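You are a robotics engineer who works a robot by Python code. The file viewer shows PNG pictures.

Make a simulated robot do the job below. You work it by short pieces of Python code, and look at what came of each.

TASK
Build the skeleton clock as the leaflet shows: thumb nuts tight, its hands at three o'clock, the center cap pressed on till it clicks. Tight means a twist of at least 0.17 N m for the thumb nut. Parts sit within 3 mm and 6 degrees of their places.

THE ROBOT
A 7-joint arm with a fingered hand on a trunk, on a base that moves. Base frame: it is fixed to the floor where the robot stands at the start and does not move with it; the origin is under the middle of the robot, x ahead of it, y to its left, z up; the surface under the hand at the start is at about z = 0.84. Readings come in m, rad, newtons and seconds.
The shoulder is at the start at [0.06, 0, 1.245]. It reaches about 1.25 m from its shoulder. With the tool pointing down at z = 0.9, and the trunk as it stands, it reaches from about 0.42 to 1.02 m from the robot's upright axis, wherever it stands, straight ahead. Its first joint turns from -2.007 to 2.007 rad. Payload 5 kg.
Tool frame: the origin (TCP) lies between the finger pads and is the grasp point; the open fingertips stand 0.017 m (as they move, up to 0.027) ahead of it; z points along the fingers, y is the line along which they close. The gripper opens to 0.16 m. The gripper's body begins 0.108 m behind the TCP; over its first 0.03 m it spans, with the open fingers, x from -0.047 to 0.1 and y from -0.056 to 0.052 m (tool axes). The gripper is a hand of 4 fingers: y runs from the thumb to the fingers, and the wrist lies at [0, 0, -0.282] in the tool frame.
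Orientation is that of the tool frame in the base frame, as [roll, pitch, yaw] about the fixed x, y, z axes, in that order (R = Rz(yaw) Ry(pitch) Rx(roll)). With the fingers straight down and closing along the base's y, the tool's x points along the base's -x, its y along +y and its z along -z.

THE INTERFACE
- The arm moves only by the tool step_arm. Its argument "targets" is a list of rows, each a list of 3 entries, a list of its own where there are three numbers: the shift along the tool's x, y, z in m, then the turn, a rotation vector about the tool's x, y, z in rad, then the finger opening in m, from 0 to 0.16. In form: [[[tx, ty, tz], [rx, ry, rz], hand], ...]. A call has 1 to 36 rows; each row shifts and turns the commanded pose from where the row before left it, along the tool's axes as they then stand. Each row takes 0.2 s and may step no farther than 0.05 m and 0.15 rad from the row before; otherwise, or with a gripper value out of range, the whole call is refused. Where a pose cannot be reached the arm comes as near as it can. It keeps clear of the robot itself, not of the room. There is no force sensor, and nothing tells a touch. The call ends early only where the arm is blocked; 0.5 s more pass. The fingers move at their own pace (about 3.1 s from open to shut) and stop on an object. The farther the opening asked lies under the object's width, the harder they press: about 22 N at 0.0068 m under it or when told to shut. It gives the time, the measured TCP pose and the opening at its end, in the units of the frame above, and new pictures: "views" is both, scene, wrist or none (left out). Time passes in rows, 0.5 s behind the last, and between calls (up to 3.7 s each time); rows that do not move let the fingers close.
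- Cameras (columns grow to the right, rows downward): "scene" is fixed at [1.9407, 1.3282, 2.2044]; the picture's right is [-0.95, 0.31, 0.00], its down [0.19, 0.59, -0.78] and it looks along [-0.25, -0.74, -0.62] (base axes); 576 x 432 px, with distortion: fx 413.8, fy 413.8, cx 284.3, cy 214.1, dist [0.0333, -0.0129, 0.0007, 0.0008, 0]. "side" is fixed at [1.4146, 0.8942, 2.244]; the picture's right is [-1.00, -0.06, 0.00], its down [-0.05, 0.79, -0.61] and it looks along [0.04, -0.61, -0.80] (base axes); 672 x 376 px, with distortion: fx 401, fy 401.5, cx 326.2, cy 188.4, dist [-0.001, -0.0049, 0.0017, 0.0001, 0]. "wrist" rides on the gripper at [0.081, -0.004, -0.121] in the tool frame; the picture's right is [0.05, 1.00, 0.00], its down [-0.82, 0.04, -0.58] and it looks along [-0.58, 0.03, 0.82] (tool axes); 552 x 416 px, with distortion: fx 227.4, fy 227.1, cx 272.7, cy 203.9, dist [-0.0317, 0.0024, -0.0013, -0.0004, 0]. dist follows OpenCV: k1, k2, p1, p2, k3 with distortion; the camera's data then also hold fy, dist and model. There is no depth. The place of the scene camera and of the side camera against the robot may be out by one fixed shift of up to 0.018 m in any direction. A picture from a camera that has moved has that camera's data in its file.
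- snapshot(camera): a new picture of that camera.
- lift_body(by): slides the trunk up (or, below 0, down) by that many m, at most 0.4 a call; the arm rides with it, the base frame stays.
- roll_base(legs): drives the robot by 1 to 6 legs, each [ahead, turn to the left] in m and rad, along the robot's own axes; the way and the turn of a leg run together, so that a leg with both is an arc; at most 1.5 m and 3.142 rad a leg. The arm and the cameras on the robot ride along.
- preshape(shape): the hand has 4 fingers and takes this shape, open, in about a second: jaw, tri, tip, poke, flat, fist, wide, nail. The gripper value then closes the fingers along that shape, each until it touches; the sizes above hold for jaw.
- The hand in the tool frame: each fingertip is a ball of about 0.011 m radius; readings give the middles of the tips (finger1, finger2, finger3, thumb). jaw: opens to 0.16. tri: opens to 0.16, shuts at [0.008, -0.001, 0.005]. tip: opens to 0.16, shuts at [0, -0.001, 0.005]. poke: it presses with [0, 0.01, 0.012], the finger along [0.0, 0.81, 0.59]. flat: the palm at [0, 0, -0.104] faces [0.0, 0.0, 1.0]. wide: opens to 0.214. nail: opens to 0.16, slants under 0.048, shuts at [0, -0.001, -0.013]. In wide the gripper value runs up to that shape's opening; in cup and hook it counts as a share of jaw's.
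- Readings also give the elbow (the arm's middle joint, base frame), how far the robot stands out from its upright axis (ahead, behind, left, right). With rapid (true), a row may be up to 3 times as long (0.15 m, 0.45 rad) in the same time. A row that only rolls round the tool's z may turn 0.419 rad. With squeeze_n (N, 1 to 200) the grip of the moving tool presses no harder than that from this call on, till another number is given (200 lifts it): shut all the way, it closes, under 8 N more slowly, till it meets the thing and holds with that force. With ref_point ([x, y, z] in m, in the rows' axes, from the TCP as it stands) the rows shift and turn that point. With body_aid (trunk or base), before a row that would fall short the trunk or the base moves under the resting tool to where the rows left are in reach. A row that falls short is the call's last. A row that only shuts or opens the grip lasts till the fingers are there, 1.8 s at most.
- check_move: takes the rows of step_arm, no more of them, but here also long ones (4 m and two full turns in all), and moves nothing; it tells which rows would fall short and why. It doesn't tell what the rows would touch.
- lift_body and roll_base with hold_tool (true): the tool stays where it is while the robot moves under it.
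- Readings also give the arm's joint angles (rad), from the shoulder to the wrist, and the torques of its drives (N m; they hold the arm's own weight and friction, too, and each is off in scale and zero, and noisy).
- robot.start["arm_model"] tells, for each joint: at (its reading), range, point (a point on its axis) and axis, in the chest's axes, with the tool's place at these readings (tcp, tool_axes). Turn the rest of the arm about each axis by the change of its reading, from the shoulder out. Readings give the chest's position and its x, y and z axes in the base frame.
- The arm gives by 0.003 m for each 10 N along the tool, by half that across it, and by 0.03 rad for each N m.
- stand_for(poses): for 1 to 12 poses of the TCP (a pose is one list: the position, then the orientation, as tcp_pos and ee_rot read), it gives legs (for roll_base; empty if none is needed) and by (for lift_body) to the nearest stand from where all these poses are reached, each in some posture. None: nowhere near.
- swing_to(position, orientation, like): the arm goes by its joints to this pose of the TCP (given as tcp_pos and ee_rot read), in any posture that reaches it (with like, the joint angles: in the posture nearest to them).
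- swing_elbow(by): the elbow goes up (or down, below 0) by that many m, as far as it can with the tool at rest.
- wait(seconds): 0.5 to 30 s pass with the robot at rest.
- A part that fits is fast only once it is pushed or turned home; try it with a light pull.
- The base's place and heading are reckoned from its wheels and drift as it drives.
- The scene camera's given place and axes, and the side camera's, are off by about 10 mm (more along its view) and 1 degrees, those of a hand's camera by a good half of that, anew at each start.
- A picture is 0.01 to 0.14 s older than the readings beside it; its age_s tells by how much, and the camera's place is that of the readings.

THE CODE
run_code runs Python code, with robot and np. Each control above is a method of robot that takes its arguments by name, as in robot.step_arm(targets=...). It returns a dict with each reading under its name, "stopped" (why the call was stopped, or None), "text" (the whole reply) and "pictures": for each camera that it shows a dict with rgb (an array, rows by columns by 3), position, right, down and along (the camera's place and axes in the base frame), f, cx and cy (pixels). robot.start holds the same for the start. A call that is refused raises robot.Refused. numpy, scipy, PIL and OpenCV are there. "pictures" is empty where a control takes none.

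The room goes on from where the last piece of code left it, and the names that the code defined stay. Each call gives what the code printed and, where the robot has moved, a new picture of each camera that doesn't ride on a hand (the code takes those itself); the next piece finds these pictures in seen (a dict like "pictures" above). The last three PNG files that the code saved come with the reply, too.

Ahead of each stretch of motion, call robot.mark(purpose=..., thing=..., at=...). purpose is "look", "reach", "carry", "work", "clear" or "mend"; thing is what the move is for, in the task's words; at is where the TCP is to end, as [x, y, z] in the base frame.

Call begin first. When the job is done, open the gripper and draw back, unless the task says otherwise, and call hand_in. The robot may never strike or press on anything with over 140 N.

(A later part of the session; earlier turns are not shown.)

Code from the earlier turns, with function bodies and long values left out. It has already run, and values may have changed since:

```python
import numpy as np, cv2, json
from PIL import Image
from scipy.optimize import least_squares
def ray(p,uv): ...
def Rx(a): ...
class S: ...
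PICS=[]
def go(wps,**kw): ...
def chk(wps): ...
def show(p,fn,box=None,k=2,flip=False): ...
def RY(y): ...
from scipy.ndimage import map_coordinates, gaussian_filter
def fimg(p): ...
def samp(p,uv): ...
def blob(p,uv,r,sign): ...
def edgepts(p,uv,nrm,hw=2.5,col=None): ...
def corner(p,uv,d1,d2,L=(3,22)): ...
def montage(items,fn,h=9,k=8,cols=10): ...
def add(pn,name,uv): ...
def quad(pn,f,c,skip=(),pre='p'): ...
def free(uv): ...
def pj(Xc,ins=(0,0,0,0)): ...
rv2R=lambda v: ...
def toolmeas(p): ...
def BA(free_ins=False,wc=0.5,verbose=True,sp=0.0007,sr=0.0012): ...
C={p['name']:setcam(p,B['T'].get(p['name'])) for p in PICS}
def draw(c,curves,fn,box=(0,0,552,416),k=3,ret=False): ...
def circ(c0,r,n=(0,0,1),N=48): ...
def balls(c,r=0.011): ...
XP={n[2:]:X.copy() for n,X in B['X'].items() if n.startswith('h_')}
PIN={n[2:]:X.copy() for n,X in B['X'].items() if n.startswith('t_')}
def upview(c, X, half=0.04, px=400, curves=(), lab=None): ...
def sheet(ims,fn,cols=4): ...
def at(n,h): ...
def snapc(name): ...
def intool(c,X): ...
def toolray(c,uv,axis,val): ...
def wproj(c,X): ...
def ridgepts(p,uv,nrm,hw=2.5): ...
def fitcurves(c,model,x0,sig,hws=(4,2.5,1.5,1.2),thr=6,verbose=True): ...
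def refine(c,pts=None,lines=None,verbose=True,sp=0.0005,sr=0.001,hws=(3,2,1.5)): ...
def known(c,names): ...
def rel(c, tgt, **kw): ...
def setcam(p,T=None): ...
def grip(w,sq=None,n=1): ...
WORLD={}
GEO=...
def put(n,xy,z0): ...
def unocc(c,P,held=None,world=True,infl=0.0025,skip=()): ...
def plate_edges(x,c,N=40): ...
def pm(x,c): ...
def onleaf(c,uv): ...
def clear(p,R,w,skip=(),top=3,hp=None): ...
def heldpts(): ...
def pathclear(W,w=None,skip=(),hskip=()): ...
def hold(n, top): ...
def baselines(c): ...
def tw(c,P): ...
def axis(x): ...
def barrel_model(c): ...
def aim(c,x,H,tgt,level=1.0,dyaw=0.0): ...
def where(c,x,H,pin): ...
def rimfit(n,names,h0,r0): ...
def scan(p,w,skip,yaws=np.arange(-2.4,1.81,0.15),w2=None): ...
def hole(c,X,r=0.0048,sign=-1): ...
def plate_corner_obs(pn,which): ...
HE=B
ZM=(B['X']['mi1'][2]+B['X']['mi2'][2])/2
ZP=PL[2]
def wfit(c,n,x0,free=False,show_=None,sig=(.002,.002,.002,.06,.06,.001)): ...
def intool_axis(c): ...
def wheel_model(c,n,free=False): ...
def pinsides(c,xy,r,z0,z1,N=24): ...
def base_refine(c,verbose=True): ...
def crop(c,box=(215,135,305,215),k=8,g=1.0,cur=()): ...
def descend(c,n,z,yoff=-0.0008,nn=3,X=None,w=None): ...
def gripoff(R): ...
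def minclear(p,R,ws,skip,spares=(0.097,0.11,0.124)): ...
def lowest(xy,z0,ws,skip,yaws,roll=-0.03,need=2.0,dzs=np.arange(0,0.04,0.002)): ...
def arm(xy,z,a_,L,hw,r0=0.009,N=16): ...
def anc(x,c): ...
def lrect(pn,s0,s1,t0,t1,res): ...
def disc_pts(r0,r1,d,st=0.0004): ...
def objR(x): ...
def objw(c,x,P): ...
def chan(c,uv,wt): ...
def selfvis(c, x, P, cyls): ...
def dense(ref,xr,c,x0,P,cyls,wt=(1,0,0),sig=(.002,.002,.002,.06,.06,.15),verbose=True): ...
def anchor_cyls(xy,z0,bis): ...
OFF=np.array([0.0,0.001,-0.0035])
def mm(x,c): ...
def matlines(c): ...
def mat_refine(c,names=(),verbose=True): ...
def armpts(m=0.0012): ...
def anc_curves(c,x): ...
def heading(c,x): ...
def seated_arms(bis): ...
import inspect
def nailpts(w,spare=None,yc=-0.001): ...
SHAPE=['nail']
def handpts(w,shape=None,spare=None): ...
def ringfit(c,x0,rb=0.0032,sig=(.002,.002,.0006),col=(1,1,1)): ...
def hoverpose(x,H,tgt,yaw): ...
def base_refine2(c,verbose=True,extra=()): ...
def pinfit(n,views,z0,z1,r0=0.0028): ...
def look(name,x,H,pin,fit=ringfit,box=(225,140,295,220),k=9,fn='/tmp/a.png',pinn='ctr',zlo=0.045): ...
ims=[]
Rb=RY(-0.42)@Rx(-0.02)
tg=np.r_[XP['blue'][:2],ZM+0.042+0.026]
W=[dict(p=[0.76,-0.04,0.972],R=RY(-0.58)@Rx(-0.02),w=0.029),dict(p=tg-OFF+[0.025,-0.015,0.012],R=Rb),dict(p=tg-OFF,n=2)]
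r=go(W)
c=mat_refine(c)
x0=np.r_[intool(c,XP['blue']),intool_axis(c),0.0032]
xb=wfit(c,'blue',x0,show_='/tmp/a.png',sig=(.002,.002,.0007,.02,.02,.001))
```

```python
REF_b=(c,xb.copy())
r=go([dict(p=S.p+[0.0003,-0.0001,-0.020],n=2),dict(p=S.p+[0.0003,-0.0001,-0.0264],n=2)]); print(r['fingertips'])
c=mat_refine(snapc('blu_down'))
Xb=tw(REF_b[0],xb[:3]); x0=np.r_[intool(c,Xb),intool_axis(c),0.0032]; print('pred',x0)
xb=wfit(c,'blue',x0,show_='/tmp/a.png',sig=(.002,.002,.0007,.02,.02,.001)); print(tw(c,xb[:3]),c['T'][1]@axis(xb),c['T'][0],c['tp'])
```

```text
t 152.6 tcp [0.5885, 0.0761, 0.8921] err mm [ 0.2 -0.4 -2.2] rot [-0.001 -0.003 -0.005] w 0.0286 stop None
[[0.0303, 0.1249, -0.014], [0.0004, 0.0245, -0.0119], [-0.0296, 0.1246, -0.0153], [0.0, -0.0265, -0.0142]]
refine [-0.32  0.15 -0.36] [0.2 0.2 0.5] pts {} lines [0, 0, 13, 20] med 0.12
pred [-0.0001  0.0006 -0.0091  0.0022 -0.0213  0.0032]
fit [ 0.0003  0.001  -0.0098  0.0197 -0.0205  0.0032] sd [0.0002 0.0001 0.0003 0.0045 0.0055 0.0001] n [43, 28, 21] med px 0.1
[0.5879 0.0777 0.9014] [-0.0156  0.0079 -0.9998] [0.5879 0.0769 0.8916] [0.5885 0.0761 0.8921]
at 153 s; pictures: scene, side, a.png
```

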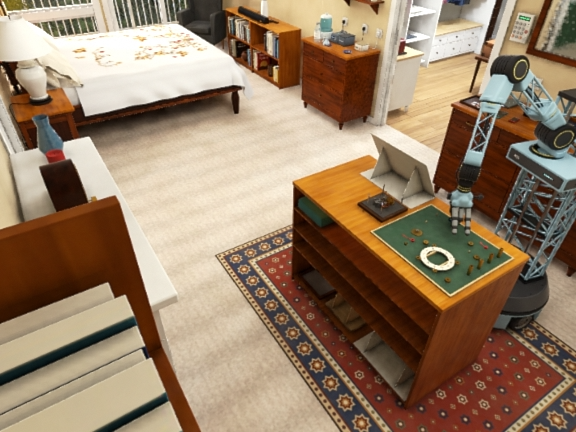

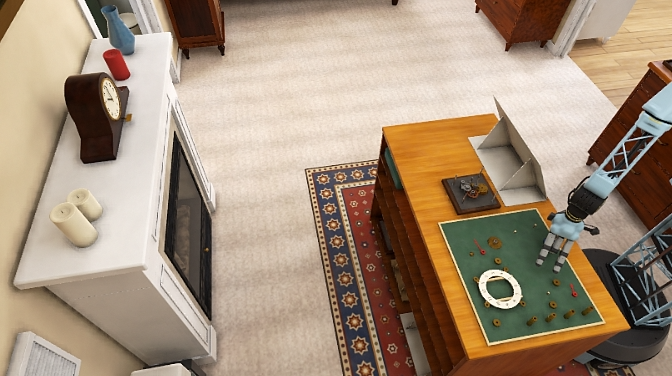

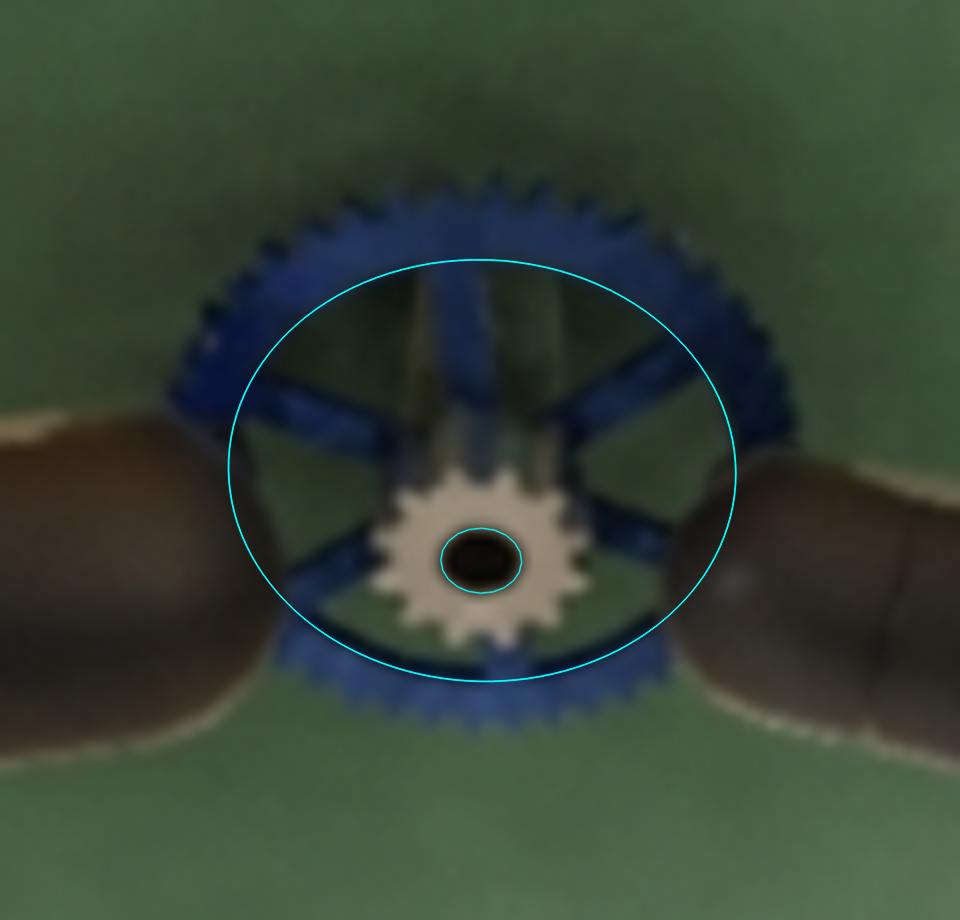

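```python
REF_b=(c,xb.copy())
r=go([dict(p=S.p+S.R@[0,0.0011,0],w=0.024)],squeeze_n=6)
r=grip(0.0,6,n=2); print(r['fingertips'])
c=snapc('blu_grip')
xb2=wfit(c,'blue',xb,show_='/tmp/a.png',sig=(.002,.002,.0007,.04,.04,.001)); print(tw(c,xb2[:3]),c['T'][1]@axis(xb2),c['T'][0],c['tp'])
```

```text
t 153.3 tcp [0.5883, 0.0776, 0.8923] err mm [-0.5  0.1 -2. ] rot [-0.001 -0.003 -0.005] w 0.0269 stop None
t 155.1 tcp [0.5883, 0.0776, 0.8923] err mm [-0.5  0.1 -2. ] rot [-0.001 -0.003 -0.005] w 0.0085 stop None
tips [-0.0005, 0.0128, -0.0126] [0.0005, -0.0187, -0.0141]
[[0.0302, 0.1051, -0.0012], [-0.0005, 0.0128, -0.0126], [-0.0302, 0.1067, -0.001], [0.0005, -0.0187, -0.0141]]
fit [ 0.0004 -0.0017 -0.0105  0.0042  0.0132  0.0032] sd [0.0002 0.0001 0.0003 0.0051 0.0125 0.0001] n [35, 8, 18] med px 0.08
[0.5864 0.0766 0.9023] [ 0.0119  0.0313 -0.9994] [0.5875 0.0781 0.8919] [0.5883 0.0776 0.8923]
at 155 s; pictures: scene, side, a.png
```

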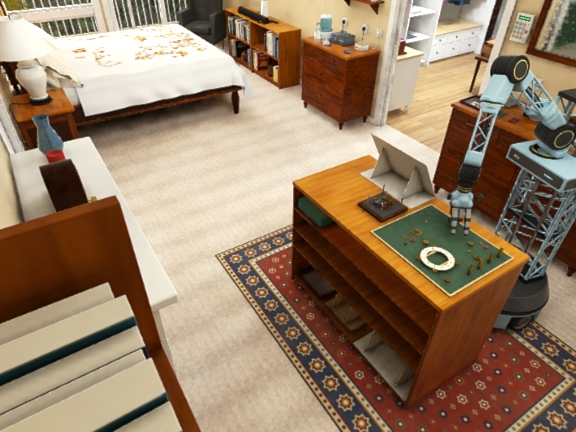

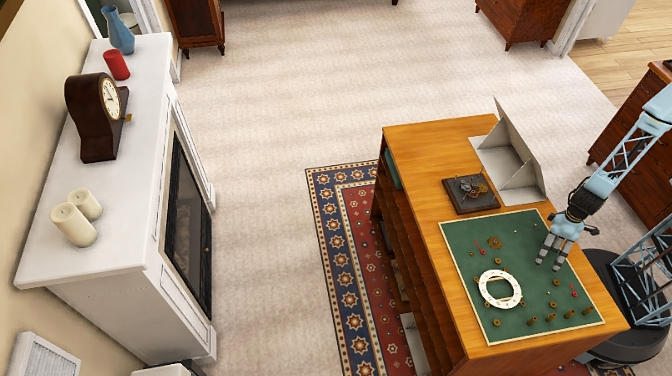

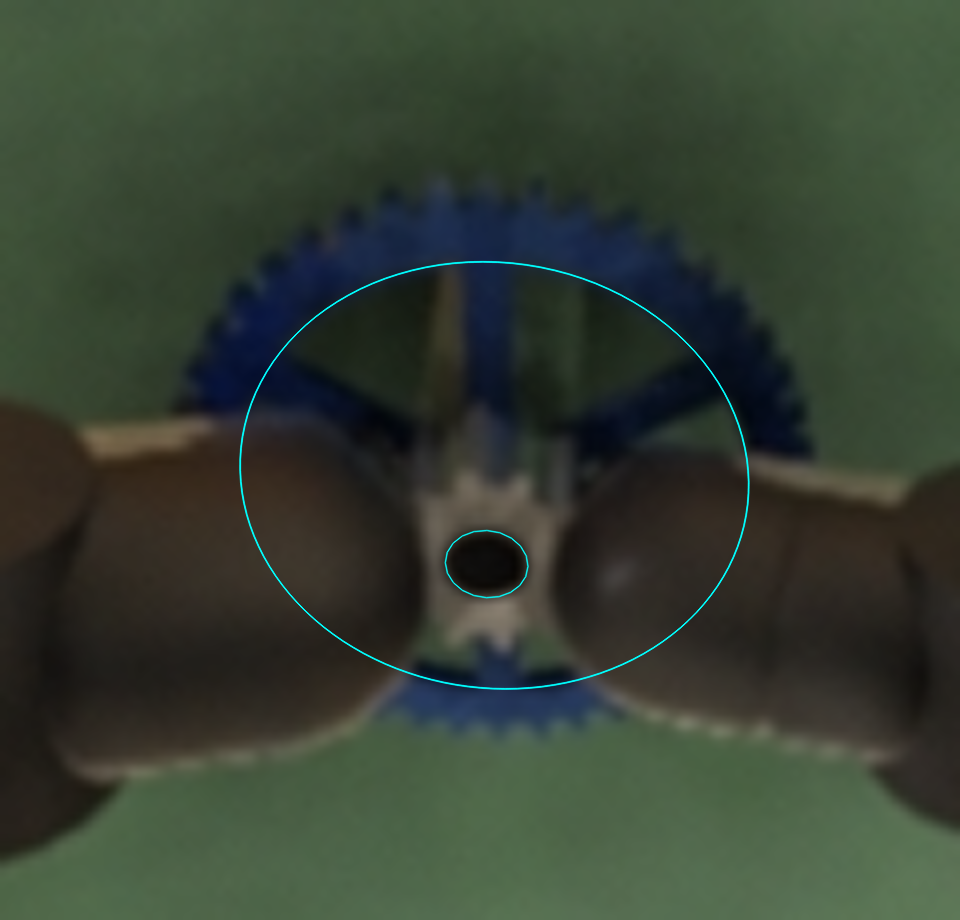

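```python
robot.mark(purpose='carry',thing='blue wheel',at=[float(PIN['minute'][0]),float(PIN['minute'][1]),float(ZP+0.044)])
r=go([dict(p=S.p+[0,0,0.024],step=0.008),dict(p=S.p+[0,0,0.05])]); print(r['fingertips'])
c=snapc('blu_lift')
xb3=wfit(c,'blue',xb2,show_='/tmp/a.png',sig=(.002,.002,.0007,.04,.04,.001)); print(tw(c,xb3[:3]),c['T'][1]@axis(xb3),c['T'][0],c['tp'])
```

```text
t 156.4 tcp [0.5892, 0.0787, 0.9406] err mm [ 0.4  1.2 -3.7] rot [-0.    -0.002 -0.002] w 0.0051 stop None
[[0.0294, 0.0945, 0.004], [-0.0004, 0.0121, -0.0121], [-0.03, 0.0948, 0.005], [-0.0001, -0.0164, -0.0138]]
fit [ 0.0008 -0.0016 -0.0047 -0.0009 -0.0073  0.0033] sd [0.0002 0.0001 0.0004 0.0103 0.0184 0.0001] n [39, 1, 12] med px 0.08
[0.5874 0.0776 0.9458] [ 0.0084  0.0106 -0.9999] [0.5888 0.0789 0.9412] [0.5892 0.0787 0.9406]
at 156 s; pictures: scene, side, a.png
```

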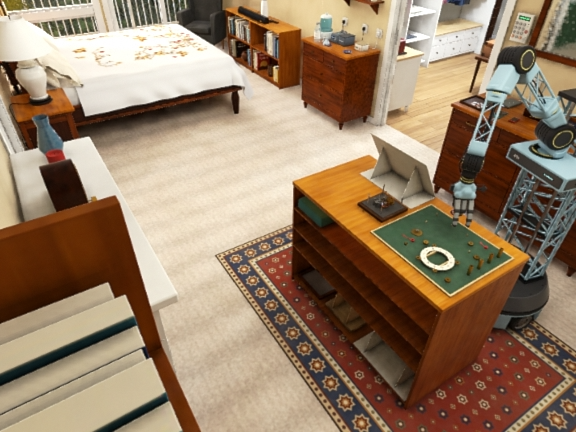

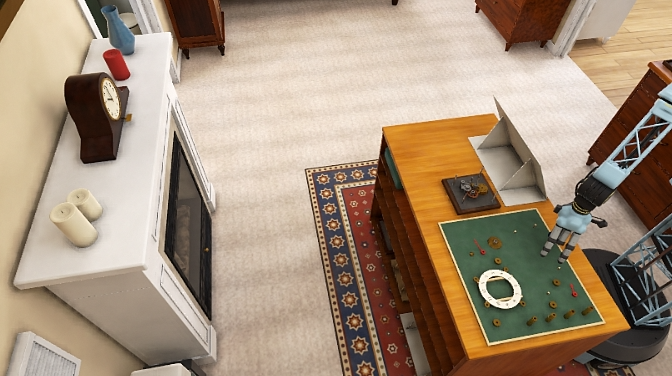

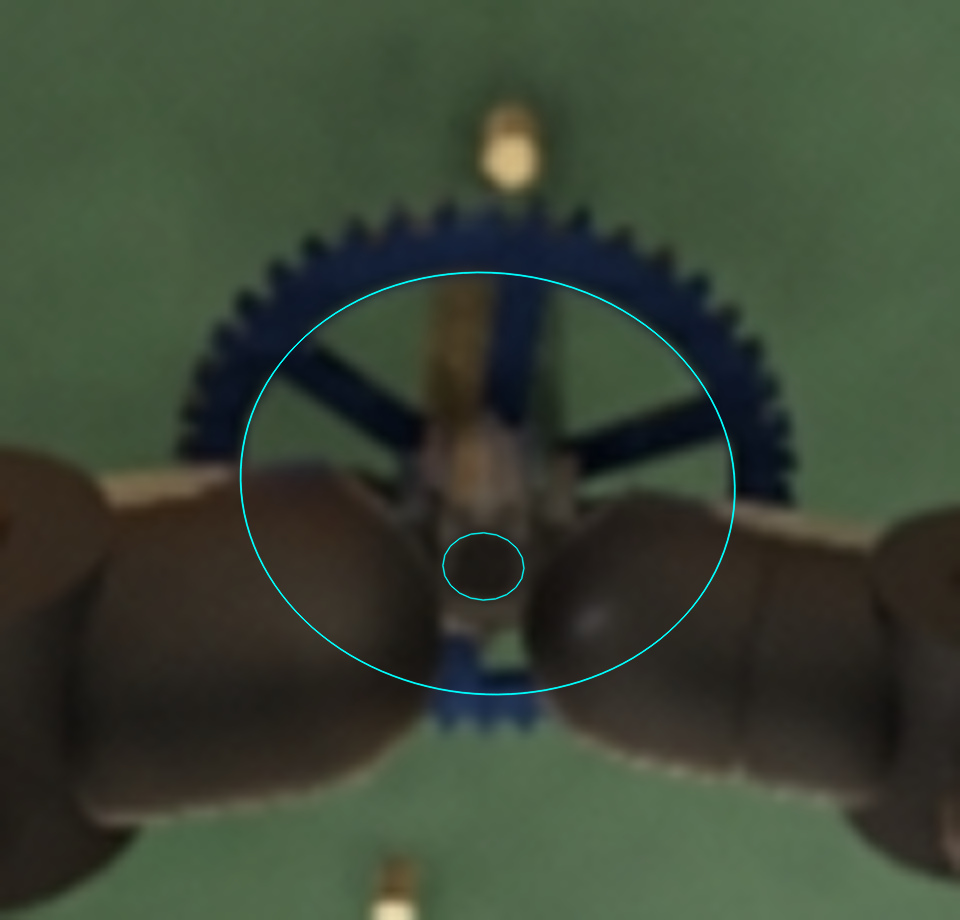

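```python
c=snapc('blu_lift2'); print(c['width'],PICS[-1].get('t'))
xb4=wfit(c,'blue',xb3,sig=(.002,.002,.0007,.04,.04,.001))
sheet([crop(C[n],(225,160,290,225),10,2.0) for n in ('blu_grip','blu_lift','blu_lift2')],'/tmp/a.png',3)
for n,uv,cen in (('can_pre',(232.7,188.5),(-0.0269,-0.0144)),('can_lift',(240.7,189.5),(-0.022,-0.0143)),('can_pre',(289.3,190),(0.0249,-0.0115)),('can_lift',(271.5,189.5),(0.0144,-0.012))):
    for xx in (0,0.003): P=toolray(C[n],np.array(uv),0,xx); print(n,xx,np.round((P[1:]-cen)*1e3,1))
r=robot.snapshot(camera='wrist'); print(r['text'][:400])
```

```text
0.0051 None
fit [ 0.0004 -0.0016 -0.0041  0.0237 -0.0185  0.0032] sd [0.0002 0.0001 0.0003 0.0063 0.0141 0.0001] n [45, 5, 16] med px 0.09
can_pre 0 [ 8.6 18.1]
can_pre 0.003 [ 9.4 13.3]
can_lift 0 [ 9.1 17.1]
can_lift 0.003 [ 9.7 12.4]
can_pre 0 [-5. 16.]
can_pre 0.003 [-5.6 11.2]
can_lift 0 [-6.6 16.2]
can_lift 0.003 [-6.8 11.5]
taken
at 156 s; pictures: a.png
```

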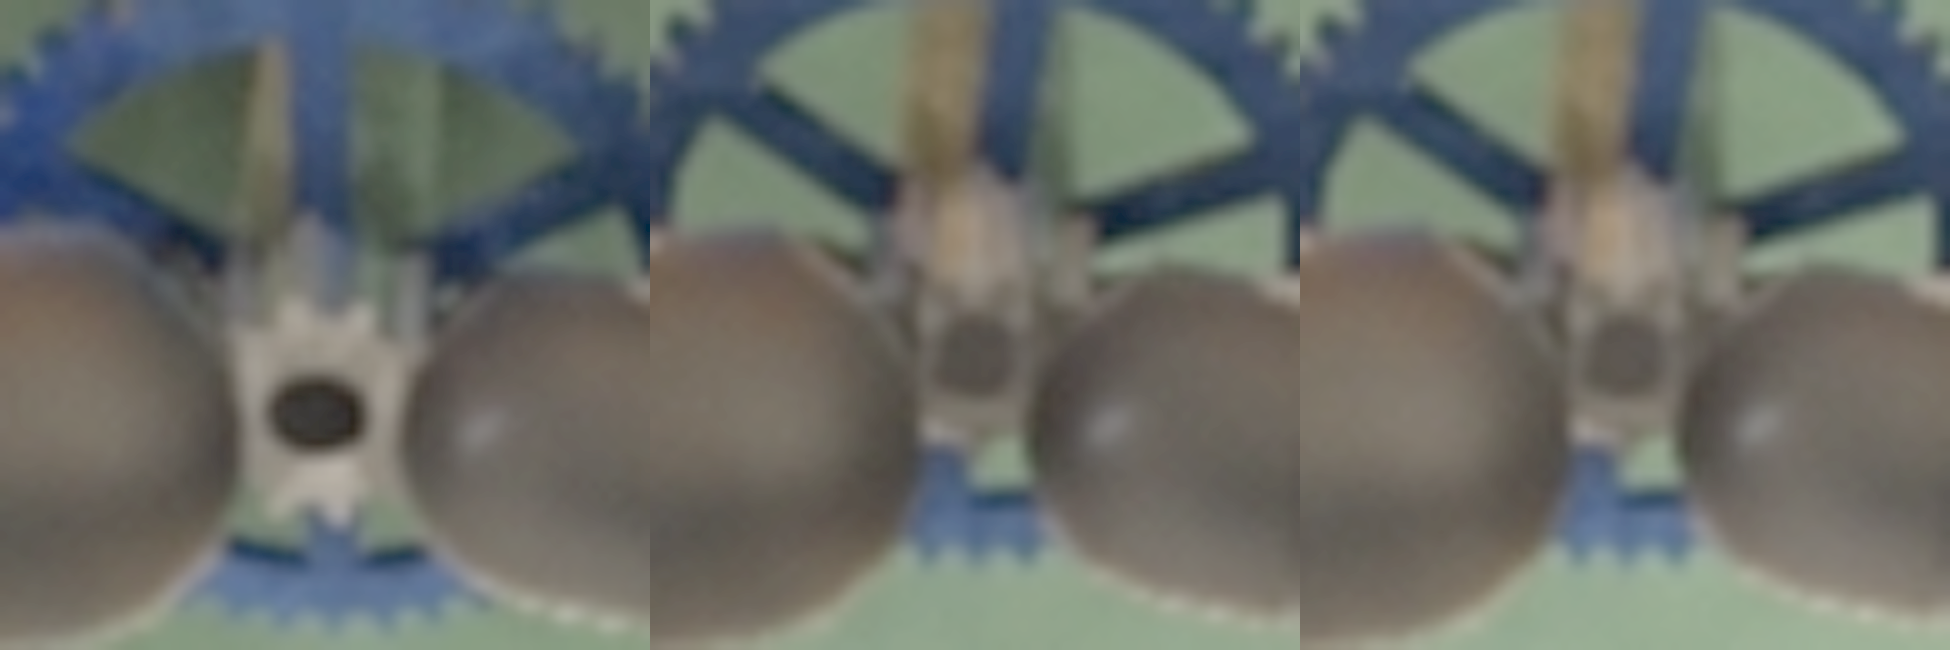

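```python
r=robot.wait(seconds=0.5); S.last=r; print(r['time_s'],r['width'],r['fingertips'])
c=snapc('blu_lift3')
xb5=wfit(c,'blue',xb4,sig=(.002,.002,.0007,.04,.04,.001))
def shift(c1,c2,box):
    x0,y0,x1,y1=box; A=fimg(c1).mean(-1).astype(np.float32); B=fimg(c2).mean(-1).astype(np.float32)
    gx,gy=np.meshgrid(np.arange(x0,x1),np.arange(y0,y1)); a=gaussian_filter(A,0.7)[y0:y1,x0:x1].ravel(); Bs=gaussian_filter(B,0.7)
    def f(z):
        b=map_coordinates(Bs,[gy+z[1],gx+z[0]],order=3).ravel(); M=np.c_[b,np.ones_like(b)]; return a-M@np.linalg.lstsq(M,a,rcond=None)[0]
    return least_squares(f,[0.01,0.01],diff_step=None).x
print('rim',shift(C['blu_lift2'],c,(235,150,280,180)),'bore',shift(C['blu_lift2'],c,(252,188,263,214)))
sheet([crop(C[n],(225,160,290,225),10,2.0) for n in ('blu_lift2','blu_lift3')],'/tmp/a.png',2)
```

```text
156.9 0.005 [[0.0294, 0.0945, 0.004], [-0.0004, 0.0121, -0.0121], [-0.03, 0.0948, 0.005], [-0.0001, -0.0164, -0.0138]]
fit [ 0.0004 -0.0016 -0.0041  0.0263 -0.0182  0.0032] sd [0.0001 0.0001 0.0003 0.007  0.0136 0.0001] n [44, 3, 17] med px 0.09
rim [-0.017 -0.026] bore [ 0.0446 -0.0043]
at 157 s; pictures: scene, side, a.png
```

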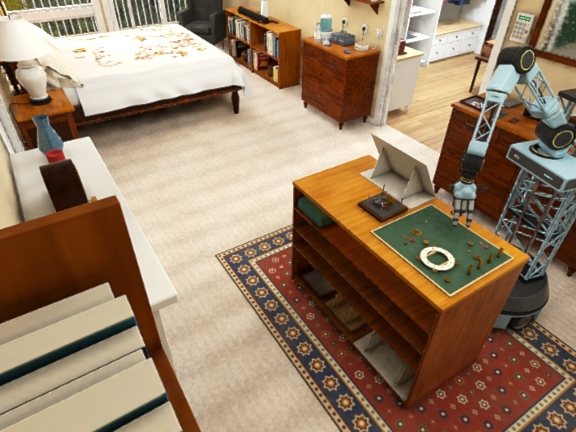

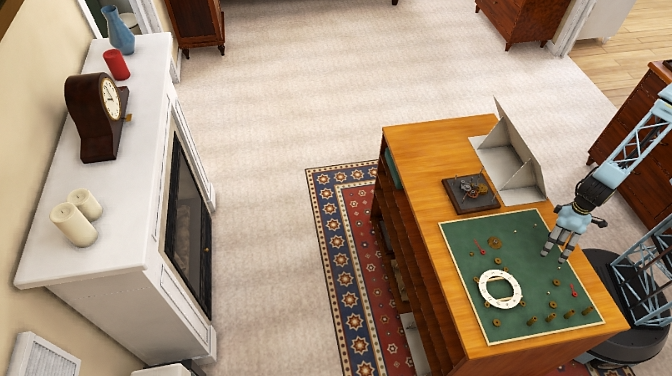

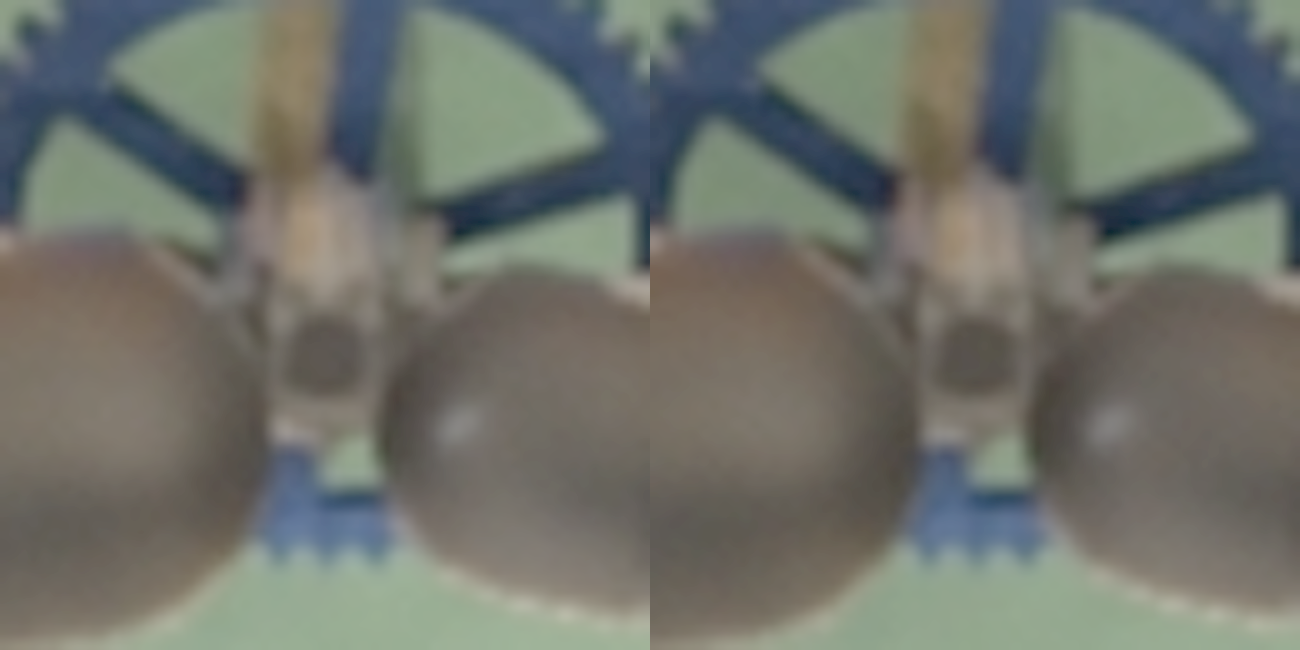

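```python
WORLD.pop('blue',None); GEO['blue']=[(0.0062,0,0.042),(0.0093,0.042,0.052),(0.028,0.0385,0.042)]
xbl=xb5.copy(); xbl[3]-=0.014; hold('blue',xbl[:3])
hp=hoverpose(xbl,0.052,PIN['minute']+[0,0,0.012],-0.42)
p0=S.p.copy(); pm_=hp['p']+[-0.02,0.022,0.04]
d=pm_-p0
W=[dict(p=p0+d*0.025+[0,0,0.004]),dict(p=p0+d*0.08+[0,0,0.01]),dict(p=p0+d*0.6+[0,0,0.03],step=0.03),dict(p=pm_,R=hp['R'],step=0.03),dict(p=hp['p']+[-0.004,0.004,0.03],step=0.02),dict(p=hp['p']+[0,0,0.015]),dict(p=hp['p'],n=2)]
print(pathclear(W,w=0.005)); chk(W)
r=go(W); print(r['fingertips'])
```

```text
[0.595 0.071 0.95 ] (81.7, 'nut1', 'f10') (92.5, 'peg_anchor', 'held')
[0.608 0.056 0.96 ] (94.8, 'nut1', 'f10') (84.2, 'peg_anchor', 'held')
[ 0.732 -0.084  1.019] (17.6, 'leaflet', 'th2') (59.2, 'pin_sBL', 'held')
[ 0.827 -0.191  1.019] (30.2, 'leaflet', 'th2') (18.6, 'pin_ctr', 'held')
[ 0.843 -0.209  1.009] (59.1, 'pin_ctr', 'f20') (17.7, 'pin_ctr', 'held')
[ 0.847 -0.213  0.994] (47.0, 'pin_ctr', 'f20') (24.9, 'pin_ctr', 'held')
[ 0.847 -0.213  0.979] (33.9, 'pin_ctr', 'f20') (15.6, 'pin_minute', 'held')
15.6
every row is in reach
fingertips at the last pose, as now bent (base frame): [[0.858, -0.113, 0.974], [0.852, -0.201, 0.988], [0.913, -0.137, 0.973], [0.84, -0.227, 0.99]]
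t 161.2 tcp [0.8467, -0.2131, 0.9761] err mm [-0.3  0.2 -3.3] rot [ 0.     0.    -0.001] w 0.005 stop None
[[0.0294, 0.0945, 0.004], [-0.0004, 0.0121, -0.0121], [-0.03, 0.094, 0.0051], [-0.0001, -0.0164, -0.0138]]
at 161 s; pictures: scene, side
```

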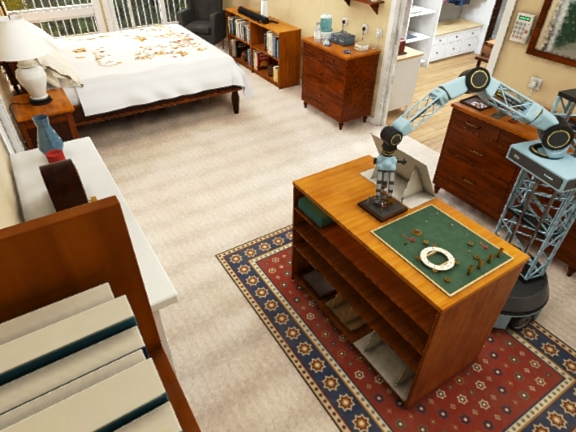

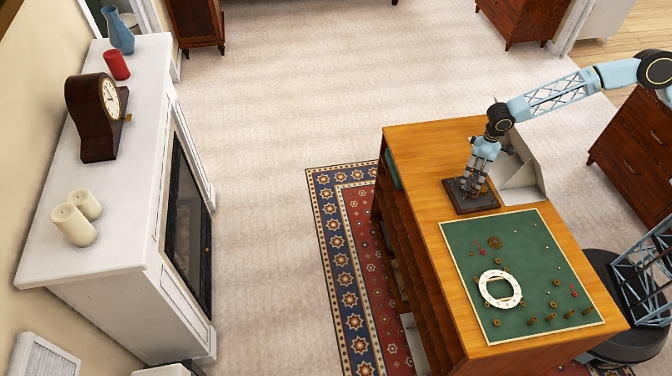

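```python
c=base_refine(snapc('blu_hover'))
print('rim',shift(C['blu_lift3'],c,(235,150,280,180)),'bore',shift(C['blu_lift3'],c,(252,188,263,214)))
xh=wfit(c,'blue',xb5,sig=(.002,.002,.0007,.04,.04,.001),show_='/tmp/a.png'); where(c,xh,0.052,PIN['minute'])
Image.fromarray(crop(c,(200,110,320,225),9,1.8,pinsides(c,PIN['minute'][:2],0.0029,ZP,0.916))).save('/tmp/b.png')
```

```text
refine [-0.28 -0.04 -0.2 ] [-0.2  0.3  0.4] pts {} lines [33, 24, 14, 30, 42] med 0.16
rim [-0.1761  0.356 ] bore [0.0742 0.181 ]
fit [ 0.0004 -0.0015 -0.0041  0.0431 -0.0198  0.0032] sd [0.0001 0.0001 0.0003 0.0061 0.0114 0.0001] n [47, 6, 17] med px 0.07
bottom-pin mm [-1.99  0.76 12.34] top-pin [-0.45  0.16] tilt [-0.03   0.012] bottom above plate 63.2
at 161 s; pictures: a.png, b.png
```

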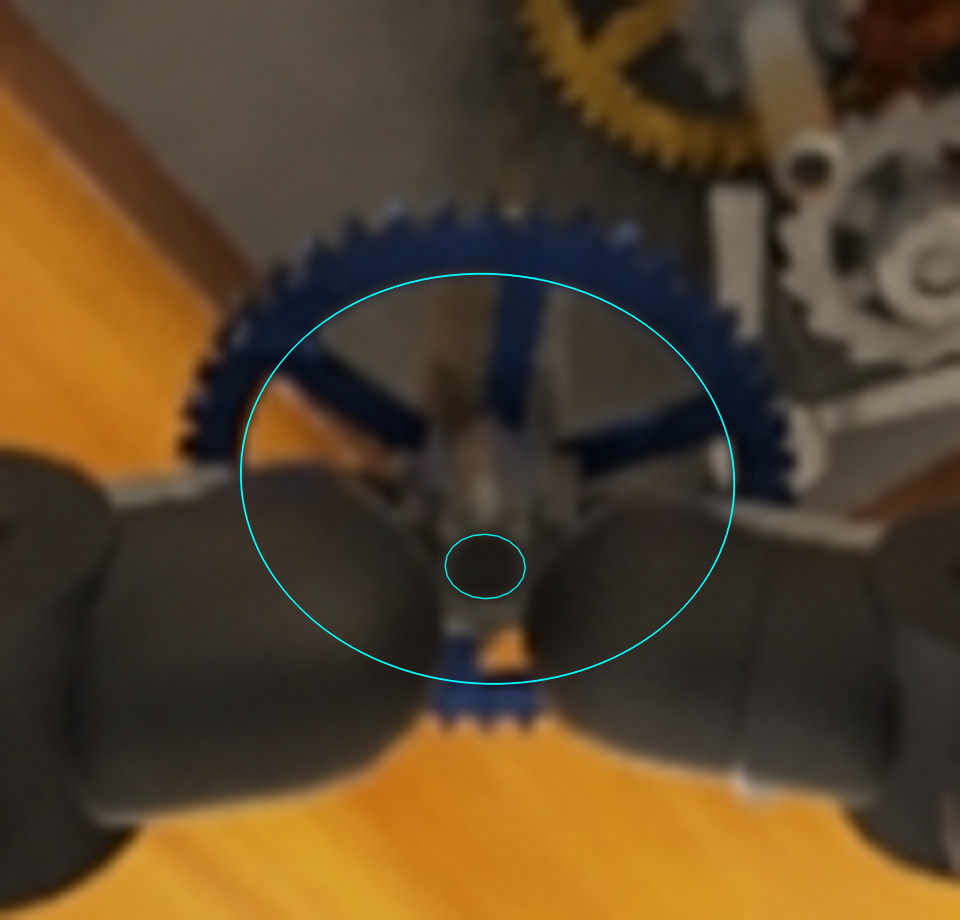

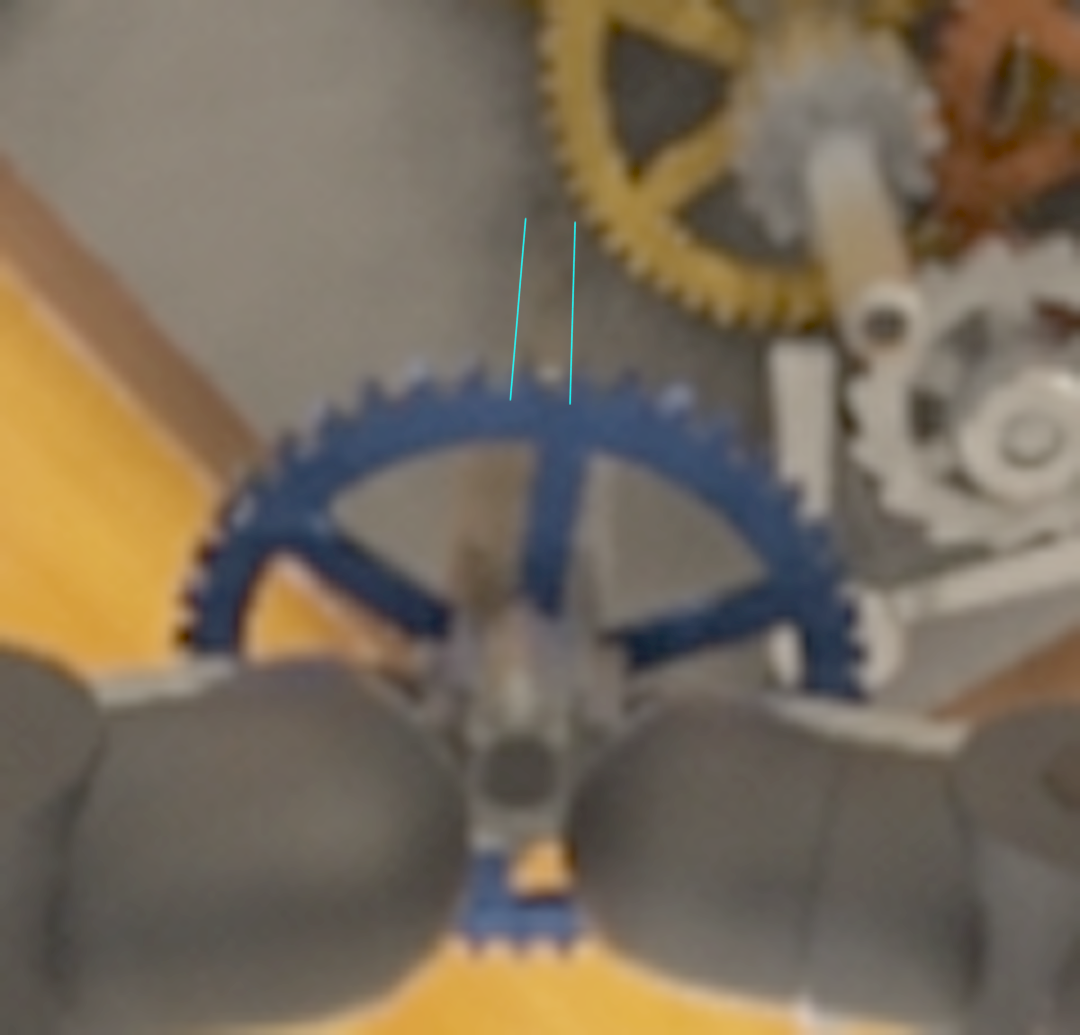

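```python
def planecoords(c,x,uv,d):
    Rr=objR(x); o=(HE['cp']-x[:3])@Rr; D=(ray(c,uv)@c['T'][1])@Rr
    t=(d-o[2])/D[:,2]; return o[0]+t*D[:,0],o[1]+t*D[:,1]
# tooth count and phases from the upright reference
def polar(c,x,d,rr,ch=0):
    th=np.linspace(0,2*np.pi,720,endpoint=False); P=np.c_[rr*np.cos(th),rr*np.sin(th),np.full(720,d)]
    return th,map_coordinates(fimg(c)[...,ch] if ch>=0 else fimg(c)[...,2]-fimg(c)[...,1],wproj(c,objw(c,x,P))[:,::-1].T,order=1)
cR=C['blu_pre']; xR=np.r_[intool(cR,XP['blue']*[1,1,0]+[0,0,0.9011]),intool_axis(cR),0]
th,I=polar(cR,xR,0.0102,0.0262,-1); Fq=np.fft.rfft(I-I.mean()); kk=np.argsort(-abs(Fq[20:90]))[:3]+20; print(kk,abs(Fq[kk]))
th,I=polar(cR,xR,0.0102,0.016,-1); Fs=np.fft.rfft(I-I.mean()); print(abs(Fs[4:8]),-np.angle(Fs[6])/6,-np.angle(Fq[kk[0]])/kk[0])
th,I=polar(C['blu_hover'],np.r_[xh[:5],0],0.0102,0.016,0); print([round(t,2) for t,i in zip(th[::6],I[::6]) if i<35])
```

```text
[44 45 43] [818.5506 412.2362 280.276 ]
[ 812.8106 1354.3678 7987.3965  911.8402] -0.12983404 0.019595861434936523
[np.float64(0.05), np.float64(0.1), np.float64(0.16), np.float64(0.21), np.float64(1.05), np.float64(1.1), np.float64(1.15), np.float64(1.2), np.float64(1.26), np.float64(2.57), np.float64(2.62), np.float64(2.67), np.float64(2.72), np.float64(2.78), np.float64(2.83), np.float64(3.46), np.float64(3.51), np.float64(3.56), np.float64(3.61), np.float64(3.67), np.float64(5.34), np.float64(5.39), np.float64(5.45), np.float64(5.5)]
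at 161 s; pictures: none, as the robot has not moved
```

```python
def wheel_alpha(c,x,g,box,ss=3,psf=0.75):
    x0,y0,x1,y1=box; gx,gy=np.meshgrid((np.arange((x1-x0)*ss)+.5)/ss-.5+x0,(np.arange((y1-y0)*ss)+.5)/ss-.5+y0)
    key=(c['name'],box,ss)
    if key not in RAYS: RAYS[key]=ray(c,np.c_[gx.ravel(),gy.ravel()])@c['T'][1]
    Rr=objR(x); o=(HE['cp']-x[:3])@Rr; D=RAYS[key]@Rr; sd=np.full(len(D),-1.)
    ri,rr,rt,ws,d,t,ph=g
    for dd in np.linspace(d,d+t,5):
        s=(dd-o[2])/D[:,2]; u=o[0]+s*D[:,0]; v=o[1]+s*D[:,1]; rho=np.hypot(u,v); a=np.arctan2(v,u)
        ro=rr+(rt-rr)*np.clip(0.5+0.9*np.cos(44*(a-ph)),0,1)
        sp=ws/2-np.abs(rho*np.sin((a+np.pi/6)%(np.pi/3)-np.pi/6))
        sd=np.maximum(sd,np.minimum((ro-rho)*0.6,np.maximum(rho-ri,sp)))
    A=np.clip(0.5+sd/0.00025,0,1).reshape(gx.shape)
    A=A.reshape(y1-y0,ss,x1-x0,ss).mean((1,3)); return gaussian_filter(A,psf)
RAYS={}
def alphafit(c,x0,g0,sx,sg,held=True,gam=1.0,fn=None):
    uv=wproj(c,objw(c,x0,[0,0,0.011]))[0].round().astype(int); box=(uv[0]-50,uv[1]-42,uv[0]+50,uv[1]+38)
    I=(fimg(c)[box[1]:box[3],box[0]:box[2]]/255.)**gam; I=I[...,0]*0.6+I[...,1]*0.4
    gx,gy=np.meshgrid(np.arange(box[0],box[2]),np.arange(box[1],box[3])); UV=np.c_[gx.ravel(),gy.ravel()].astype(float)
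    x0=np.array(x0,float);g0=np.array(g0,float);sx=np.array(sx,float);sg=np.array(sg,float); z=np.zeros(13)
    for it in range(3):
        x=x0+z[:6]*sx; g=g0+z[6:]*sg
        u,v=planecoords(c,x,UV,g[4]); Pw=objw(c,x,np.c_[u,v,np.full(len(u),g[4])])
        ok=unocc(c,Pw,held=[(x[0],x[1],0.009,x[2],x[2]+0.010)],world=False,infl=0.0012)&(np.hypot(u,v)>0.011)&(np.hypot(u,v)<0.034)
        # leave out the arbor seen through the spokes
        ab=wproj(c,objw(c,x,np.c_[np.zeros(30),np.zeros(30),np.linspace(0.012,0.052,30)])); ok&=np.linalg.norm(UV[:,None]-ab[None],axis=2).min(1)>10.5 if not held or True else True
        ok=ok.reshape(gx.shape); A=wheel_alpha(c,x,g,box)
        def nc(m,s): return gaussian_filter(I*m,s)/(gaussian_filter(m*1.,s)+1e-6)
        Bg=nc(ok&(A<0.04),1.8); Fg=nc(ok&(A>0.96),1.8); con=Bg-Fg
        m=ok&(A>0.02)&(A<0.98)&(con>0.25*(Bg))&(gaussian_filter((ok&(A<0.04))*1.,1.8)>0.02)&(gaussian_filter((ok&(A>0.96))*1.,1.8)>0.02)
        Ad=((Bg-I)/np.maximum(con,1e-3))[m]
        f=lambda z: np.r_[(wheel_alpha(c,x0+z[:6]*sx,g0+z[6:]*sg,box)[m]-Ad)/0.2,z]
        r=least_squares(f,z,loss='soft_l1',diff_step=None,jac=lambda z:np.array([(f(z+0.02*e)-f(z-0.02*e))/0.04 for e in np.eye(13)]).T,max_nfev=8); z=r.x
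    x=x0+z[:6]*sx; g=g0+z[6:]*sg; sd=np.sqrt(np.diag(np.linalg.inv(r.jac.T@r.jac)))*np.r_[sx,sg]
    print(c['name'],'x',np.round(x,4),'sd',np.round(sd[:6],4),'g',np.round(g,4),'n',m.sum(),'rms',round(float(np.sqrt((r.fun[:-13]**2).mean())*0.2),3))
    if fn:
        A=wheel_alpha(c,x,g,box); E=np.zeros_like(A); E[m]=A[m]-Ad
        Image.fromarray(cv2.resize(np.clip(np.hstack([I/I.max(),A,0.5+E])*255,0,255).astype(np.uint8),None,fx=6,fy=6,interpolation=cv2.INTER_NEAREST)).save(fn)
    return x,g
xR[5]=-0.13; g0=[0.0209,0.0255,0.028,0.0042,0.0102,0.003,0.15]
xr_,gB=alphafit(cR,xR,g0,[.001,.001,.0003,.002,.002,.03],[.0005,.0005,.0005,.0005,.0005,.0005,.03],fn='/tmp/a.png')
cD=C['blu_down']; xD=np.r_[intool(cD,objw(cR,xr_,[0,0,0])),intool_axis(cD),xr_[5]]; print('true',xD)
tiny=[1e-6]*6+[.01]
alphafit(cD,xD,gB,[.001,.001,.001,.03,.03,.03],tiny)
for n in ('blu_lift3','blu_hover'):
    xa_,ga_=alphafit(C[n],np.r_[xb5[:5],0.12],gB,[.001,.001,.001,.03,.03,.05],tiny,fn='/tmp/b.png')
```

```text
blu_pre x [ 0.0004 -0.0007  0.0168  0.001  -0.0207 -0.126 ] sd [0.0002 0.     0.0003 0.0028 0.0019 0.0038] g [0.0209 0.0249 0.0268 0.0036 0.0104 0.003  0.1465] n 914 rms 0.229
true [ 0.0004  0.0005 -0.0094  0.0022 -0.0213 -0.126 ]
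blu_down x [-0.      0.0008 -0.0087 -0.0056 -0.0125 -0.1341] sd [0.0001 0.0001 0.0002 0.0031 0.0047 0.003 ] g [0.0209 0.0249 0.0268 0.0036 0.0104 0.003  0.1528] n 869 rms 0.193
blu_lift3 x [-0.0011 -0.0016 -0.0018  0.0142 -0.0282  0.1378] sd [0.0001 0.0001 0.0002 0.0052 0.006  0.004 ] g [0.0209 0.0249 0.0268 0.0036 0.0104 0.003  0.1452] n 701 rms 0.151
blu_hover x [-0.0013 -0.0015 -0.0015  0.0122 -0.0376  0.1349] sd [0.0001 0.0001 0.0002 0.0057 0.0067 0.0044] g [0.0209 0.0249 0.0268 0.0036 0.0104 0.003  0.1527] n 680 rms 0.305
at 161 s; pictures: a.png, b.png
```

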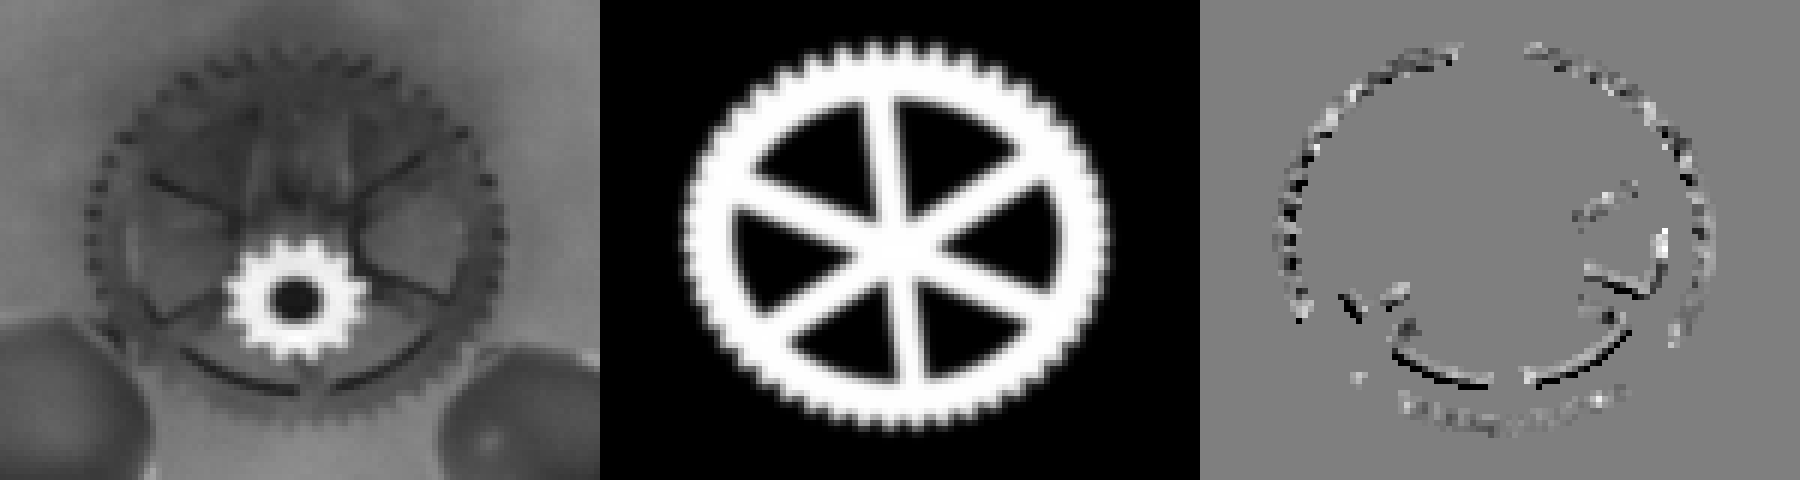

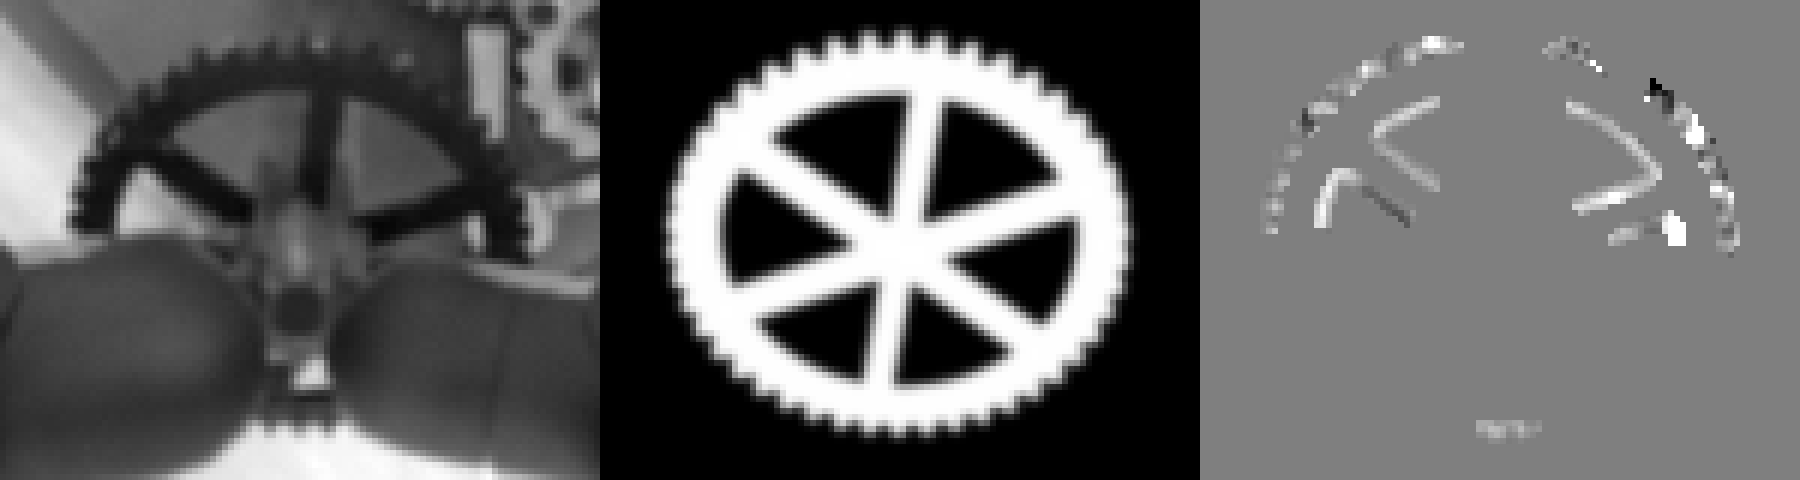

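```python
src=inspect.getsource(wheel_alpha).replace("ri,rr,rt,ws,d,t,ph=g","ri,rr,rt,ws,d,t,ph,er=g").replace("np.minimum((ro-rho)*0.6,np.maximum(rho-ri,sp))","np.minimum((ro-rho-1.5*er)*0.6,np.maximum(rho-ri,sp)-er)")
src2=inspect.getsource(alphafit).replace("13","14").replace("I=I[...,0]*0.6+I[...,1]*0.4","I=I[...,0]*0.6+I[...,1]*0.4 if held else np.clip(1.0+2*(I[...,1]-I[...,2])/(I.sum(-1)+0.05),0.05,None)")
exec(src); exec(src2)
g0=[0.0209,0.025,0.0276,0.004,0.0102,0.003,0.148,0]
xr_,gB=alphafit(cR,xR,g0,[.001,.001,.0003,.002,.002,.03],[.0005,.0005,.0005,.0005,.0005,.0005,.03,1e-6],held=False,fn='/tmp/a.png')
xD=np.r_[intool(cD,objw(cR,xr_,[0,0,0])),intool_axis(cD),xr_[5]]; print('true',xD)
tiny=[1e-6]*6+[.01,.0003]
alphafit(cD,xD,gB,[.001,.001,.001,.03,.03,.03],tiny,held=False)
for n in ('blu_lift3','blu_hover'):
  for gam,hd in ((1,True),(2.2,True),(1,False)):
    xa_,ga_=alphafit(C[n],np.r_[xb5[:5],0.135],gB,[.001,.001,.001,.03,.03,.05],tiny,gam=gam,held=hd,fn='/tmp/b.png' if gam>1 else None)
    print('   foot in tool',np.round((xa_[:3]+axis(xa_)*0.052)*1e3,2))
print('pin in tool',intool(C['blu_hover'],PIN['minute'])*1e3, 'vertical',intool_axis(C['blu_hover']))
```

```text
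blu_pre x [ 0.     -0.0007  0.0168  0.0057 -0.0209 -0.1298] sd [0.0002 0.     0.0003 0.0027 0.0018 0.0021] g [0.0208 0.0251 0.0264 0.0039 0.0103 0.0025 0.1523 0.    ] n 1276 rms 0.088
true [ 0.      0.0006 -0.0094  0.0022 -0.0213 -0.1298]
blu_down x [ 0.0001  0.0009 -0.0093 -0.0057 -0.0237 -0.1319] sd [0.0001 0.     0.0002 0.003  0.0039 0.0027] g [0.0208 0.0251 0.0264 0.0039 0.0103 0.0025 0.1528 0.0001] n 1033 rms 0.118
blu_lift3 x [ 0.0004 -0.0015 -0.0042  0.0341 -0.0271  0.1346] sd [0.0001 0.0001 0.0002 0.0038 0.0056 0.0039] g [0.0208 0.0251 0.0264 0.0039 0.0103 0.0025 0.148  0.0002] n 722 rms 0.101
   foot in tool [ 2.16 -2.93 47.8 ]
blu_lift3 x [ 0.0004 -0.0016 -0.0041  0.0306 -0.0242  0.1339] sd [0.0001 0.0001 0.0002 0.0041 0.0057 0.0039] g [ 0.0208  0.0251  0.0264  0.0039  0.0103  0.0025  0.1493 -0.    ] n 724 rms 0.093
   foot in tool [ 1.97 -2.82 47.89]
blu_lift3 x [ 0.0004 -0.0015 -0.0043  0.0185 -0.0278  0.1334] sd [0.0001 0.0001 0.0002 0.0044 0.0058 0.0041] g [0.0208 0.0251 0.0264 0.0039 0.0103 0.0025 0.147  0.0007] n 746 rms 0.121
   foot in tool [ 1.4  -2.91 47.68]
blu_hover x [ 0.0003 -0.0016 -0.0044  0.0457 -0.0119  0.13  ] sd [0.0001 0.0001 0.0002 0.0043 0.0059 0.0043] g [0.0208 0.0251 0.0264 0.0039 0.0103 0.0025 0.1553 0.0003] n 703 rms 0.235
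   foot in tool [ 2.67 -2.23 47.52]
blu_hover x [ 0.0003 -0.0015 -0.0044  0.0374 -0.0222  0.1335] sd [0.0001 0.0001 0.0002 0.0042 0.006  0.0043] g [0.0208 0.0251 0.0264 0.0039 0.0103 0.0025 0.1526 0.    ] n 703 rms 0.4
   foot in tool [ 2.26 -2.68 47.57]
blu_hover x [ 0.0003 -0.0014 -0.0042  0.03   -0.0281  0.1249] sd [0.0001 0.0001 0.0002 0.0046 0.0062 0.0043] g [0.0208 0.0251 0.0264 0.0039 0.0103 0.0025 0.1544 0.0006] n 749 rms 0.137
   foot in tool [ 1.84 -2.9  47.8 ]
pin in tool [ 0.6635 -2.6532 60.1717] vertical [ 0.0113 -0.0183]
at 161 s; pictures: a.png, b.png
```

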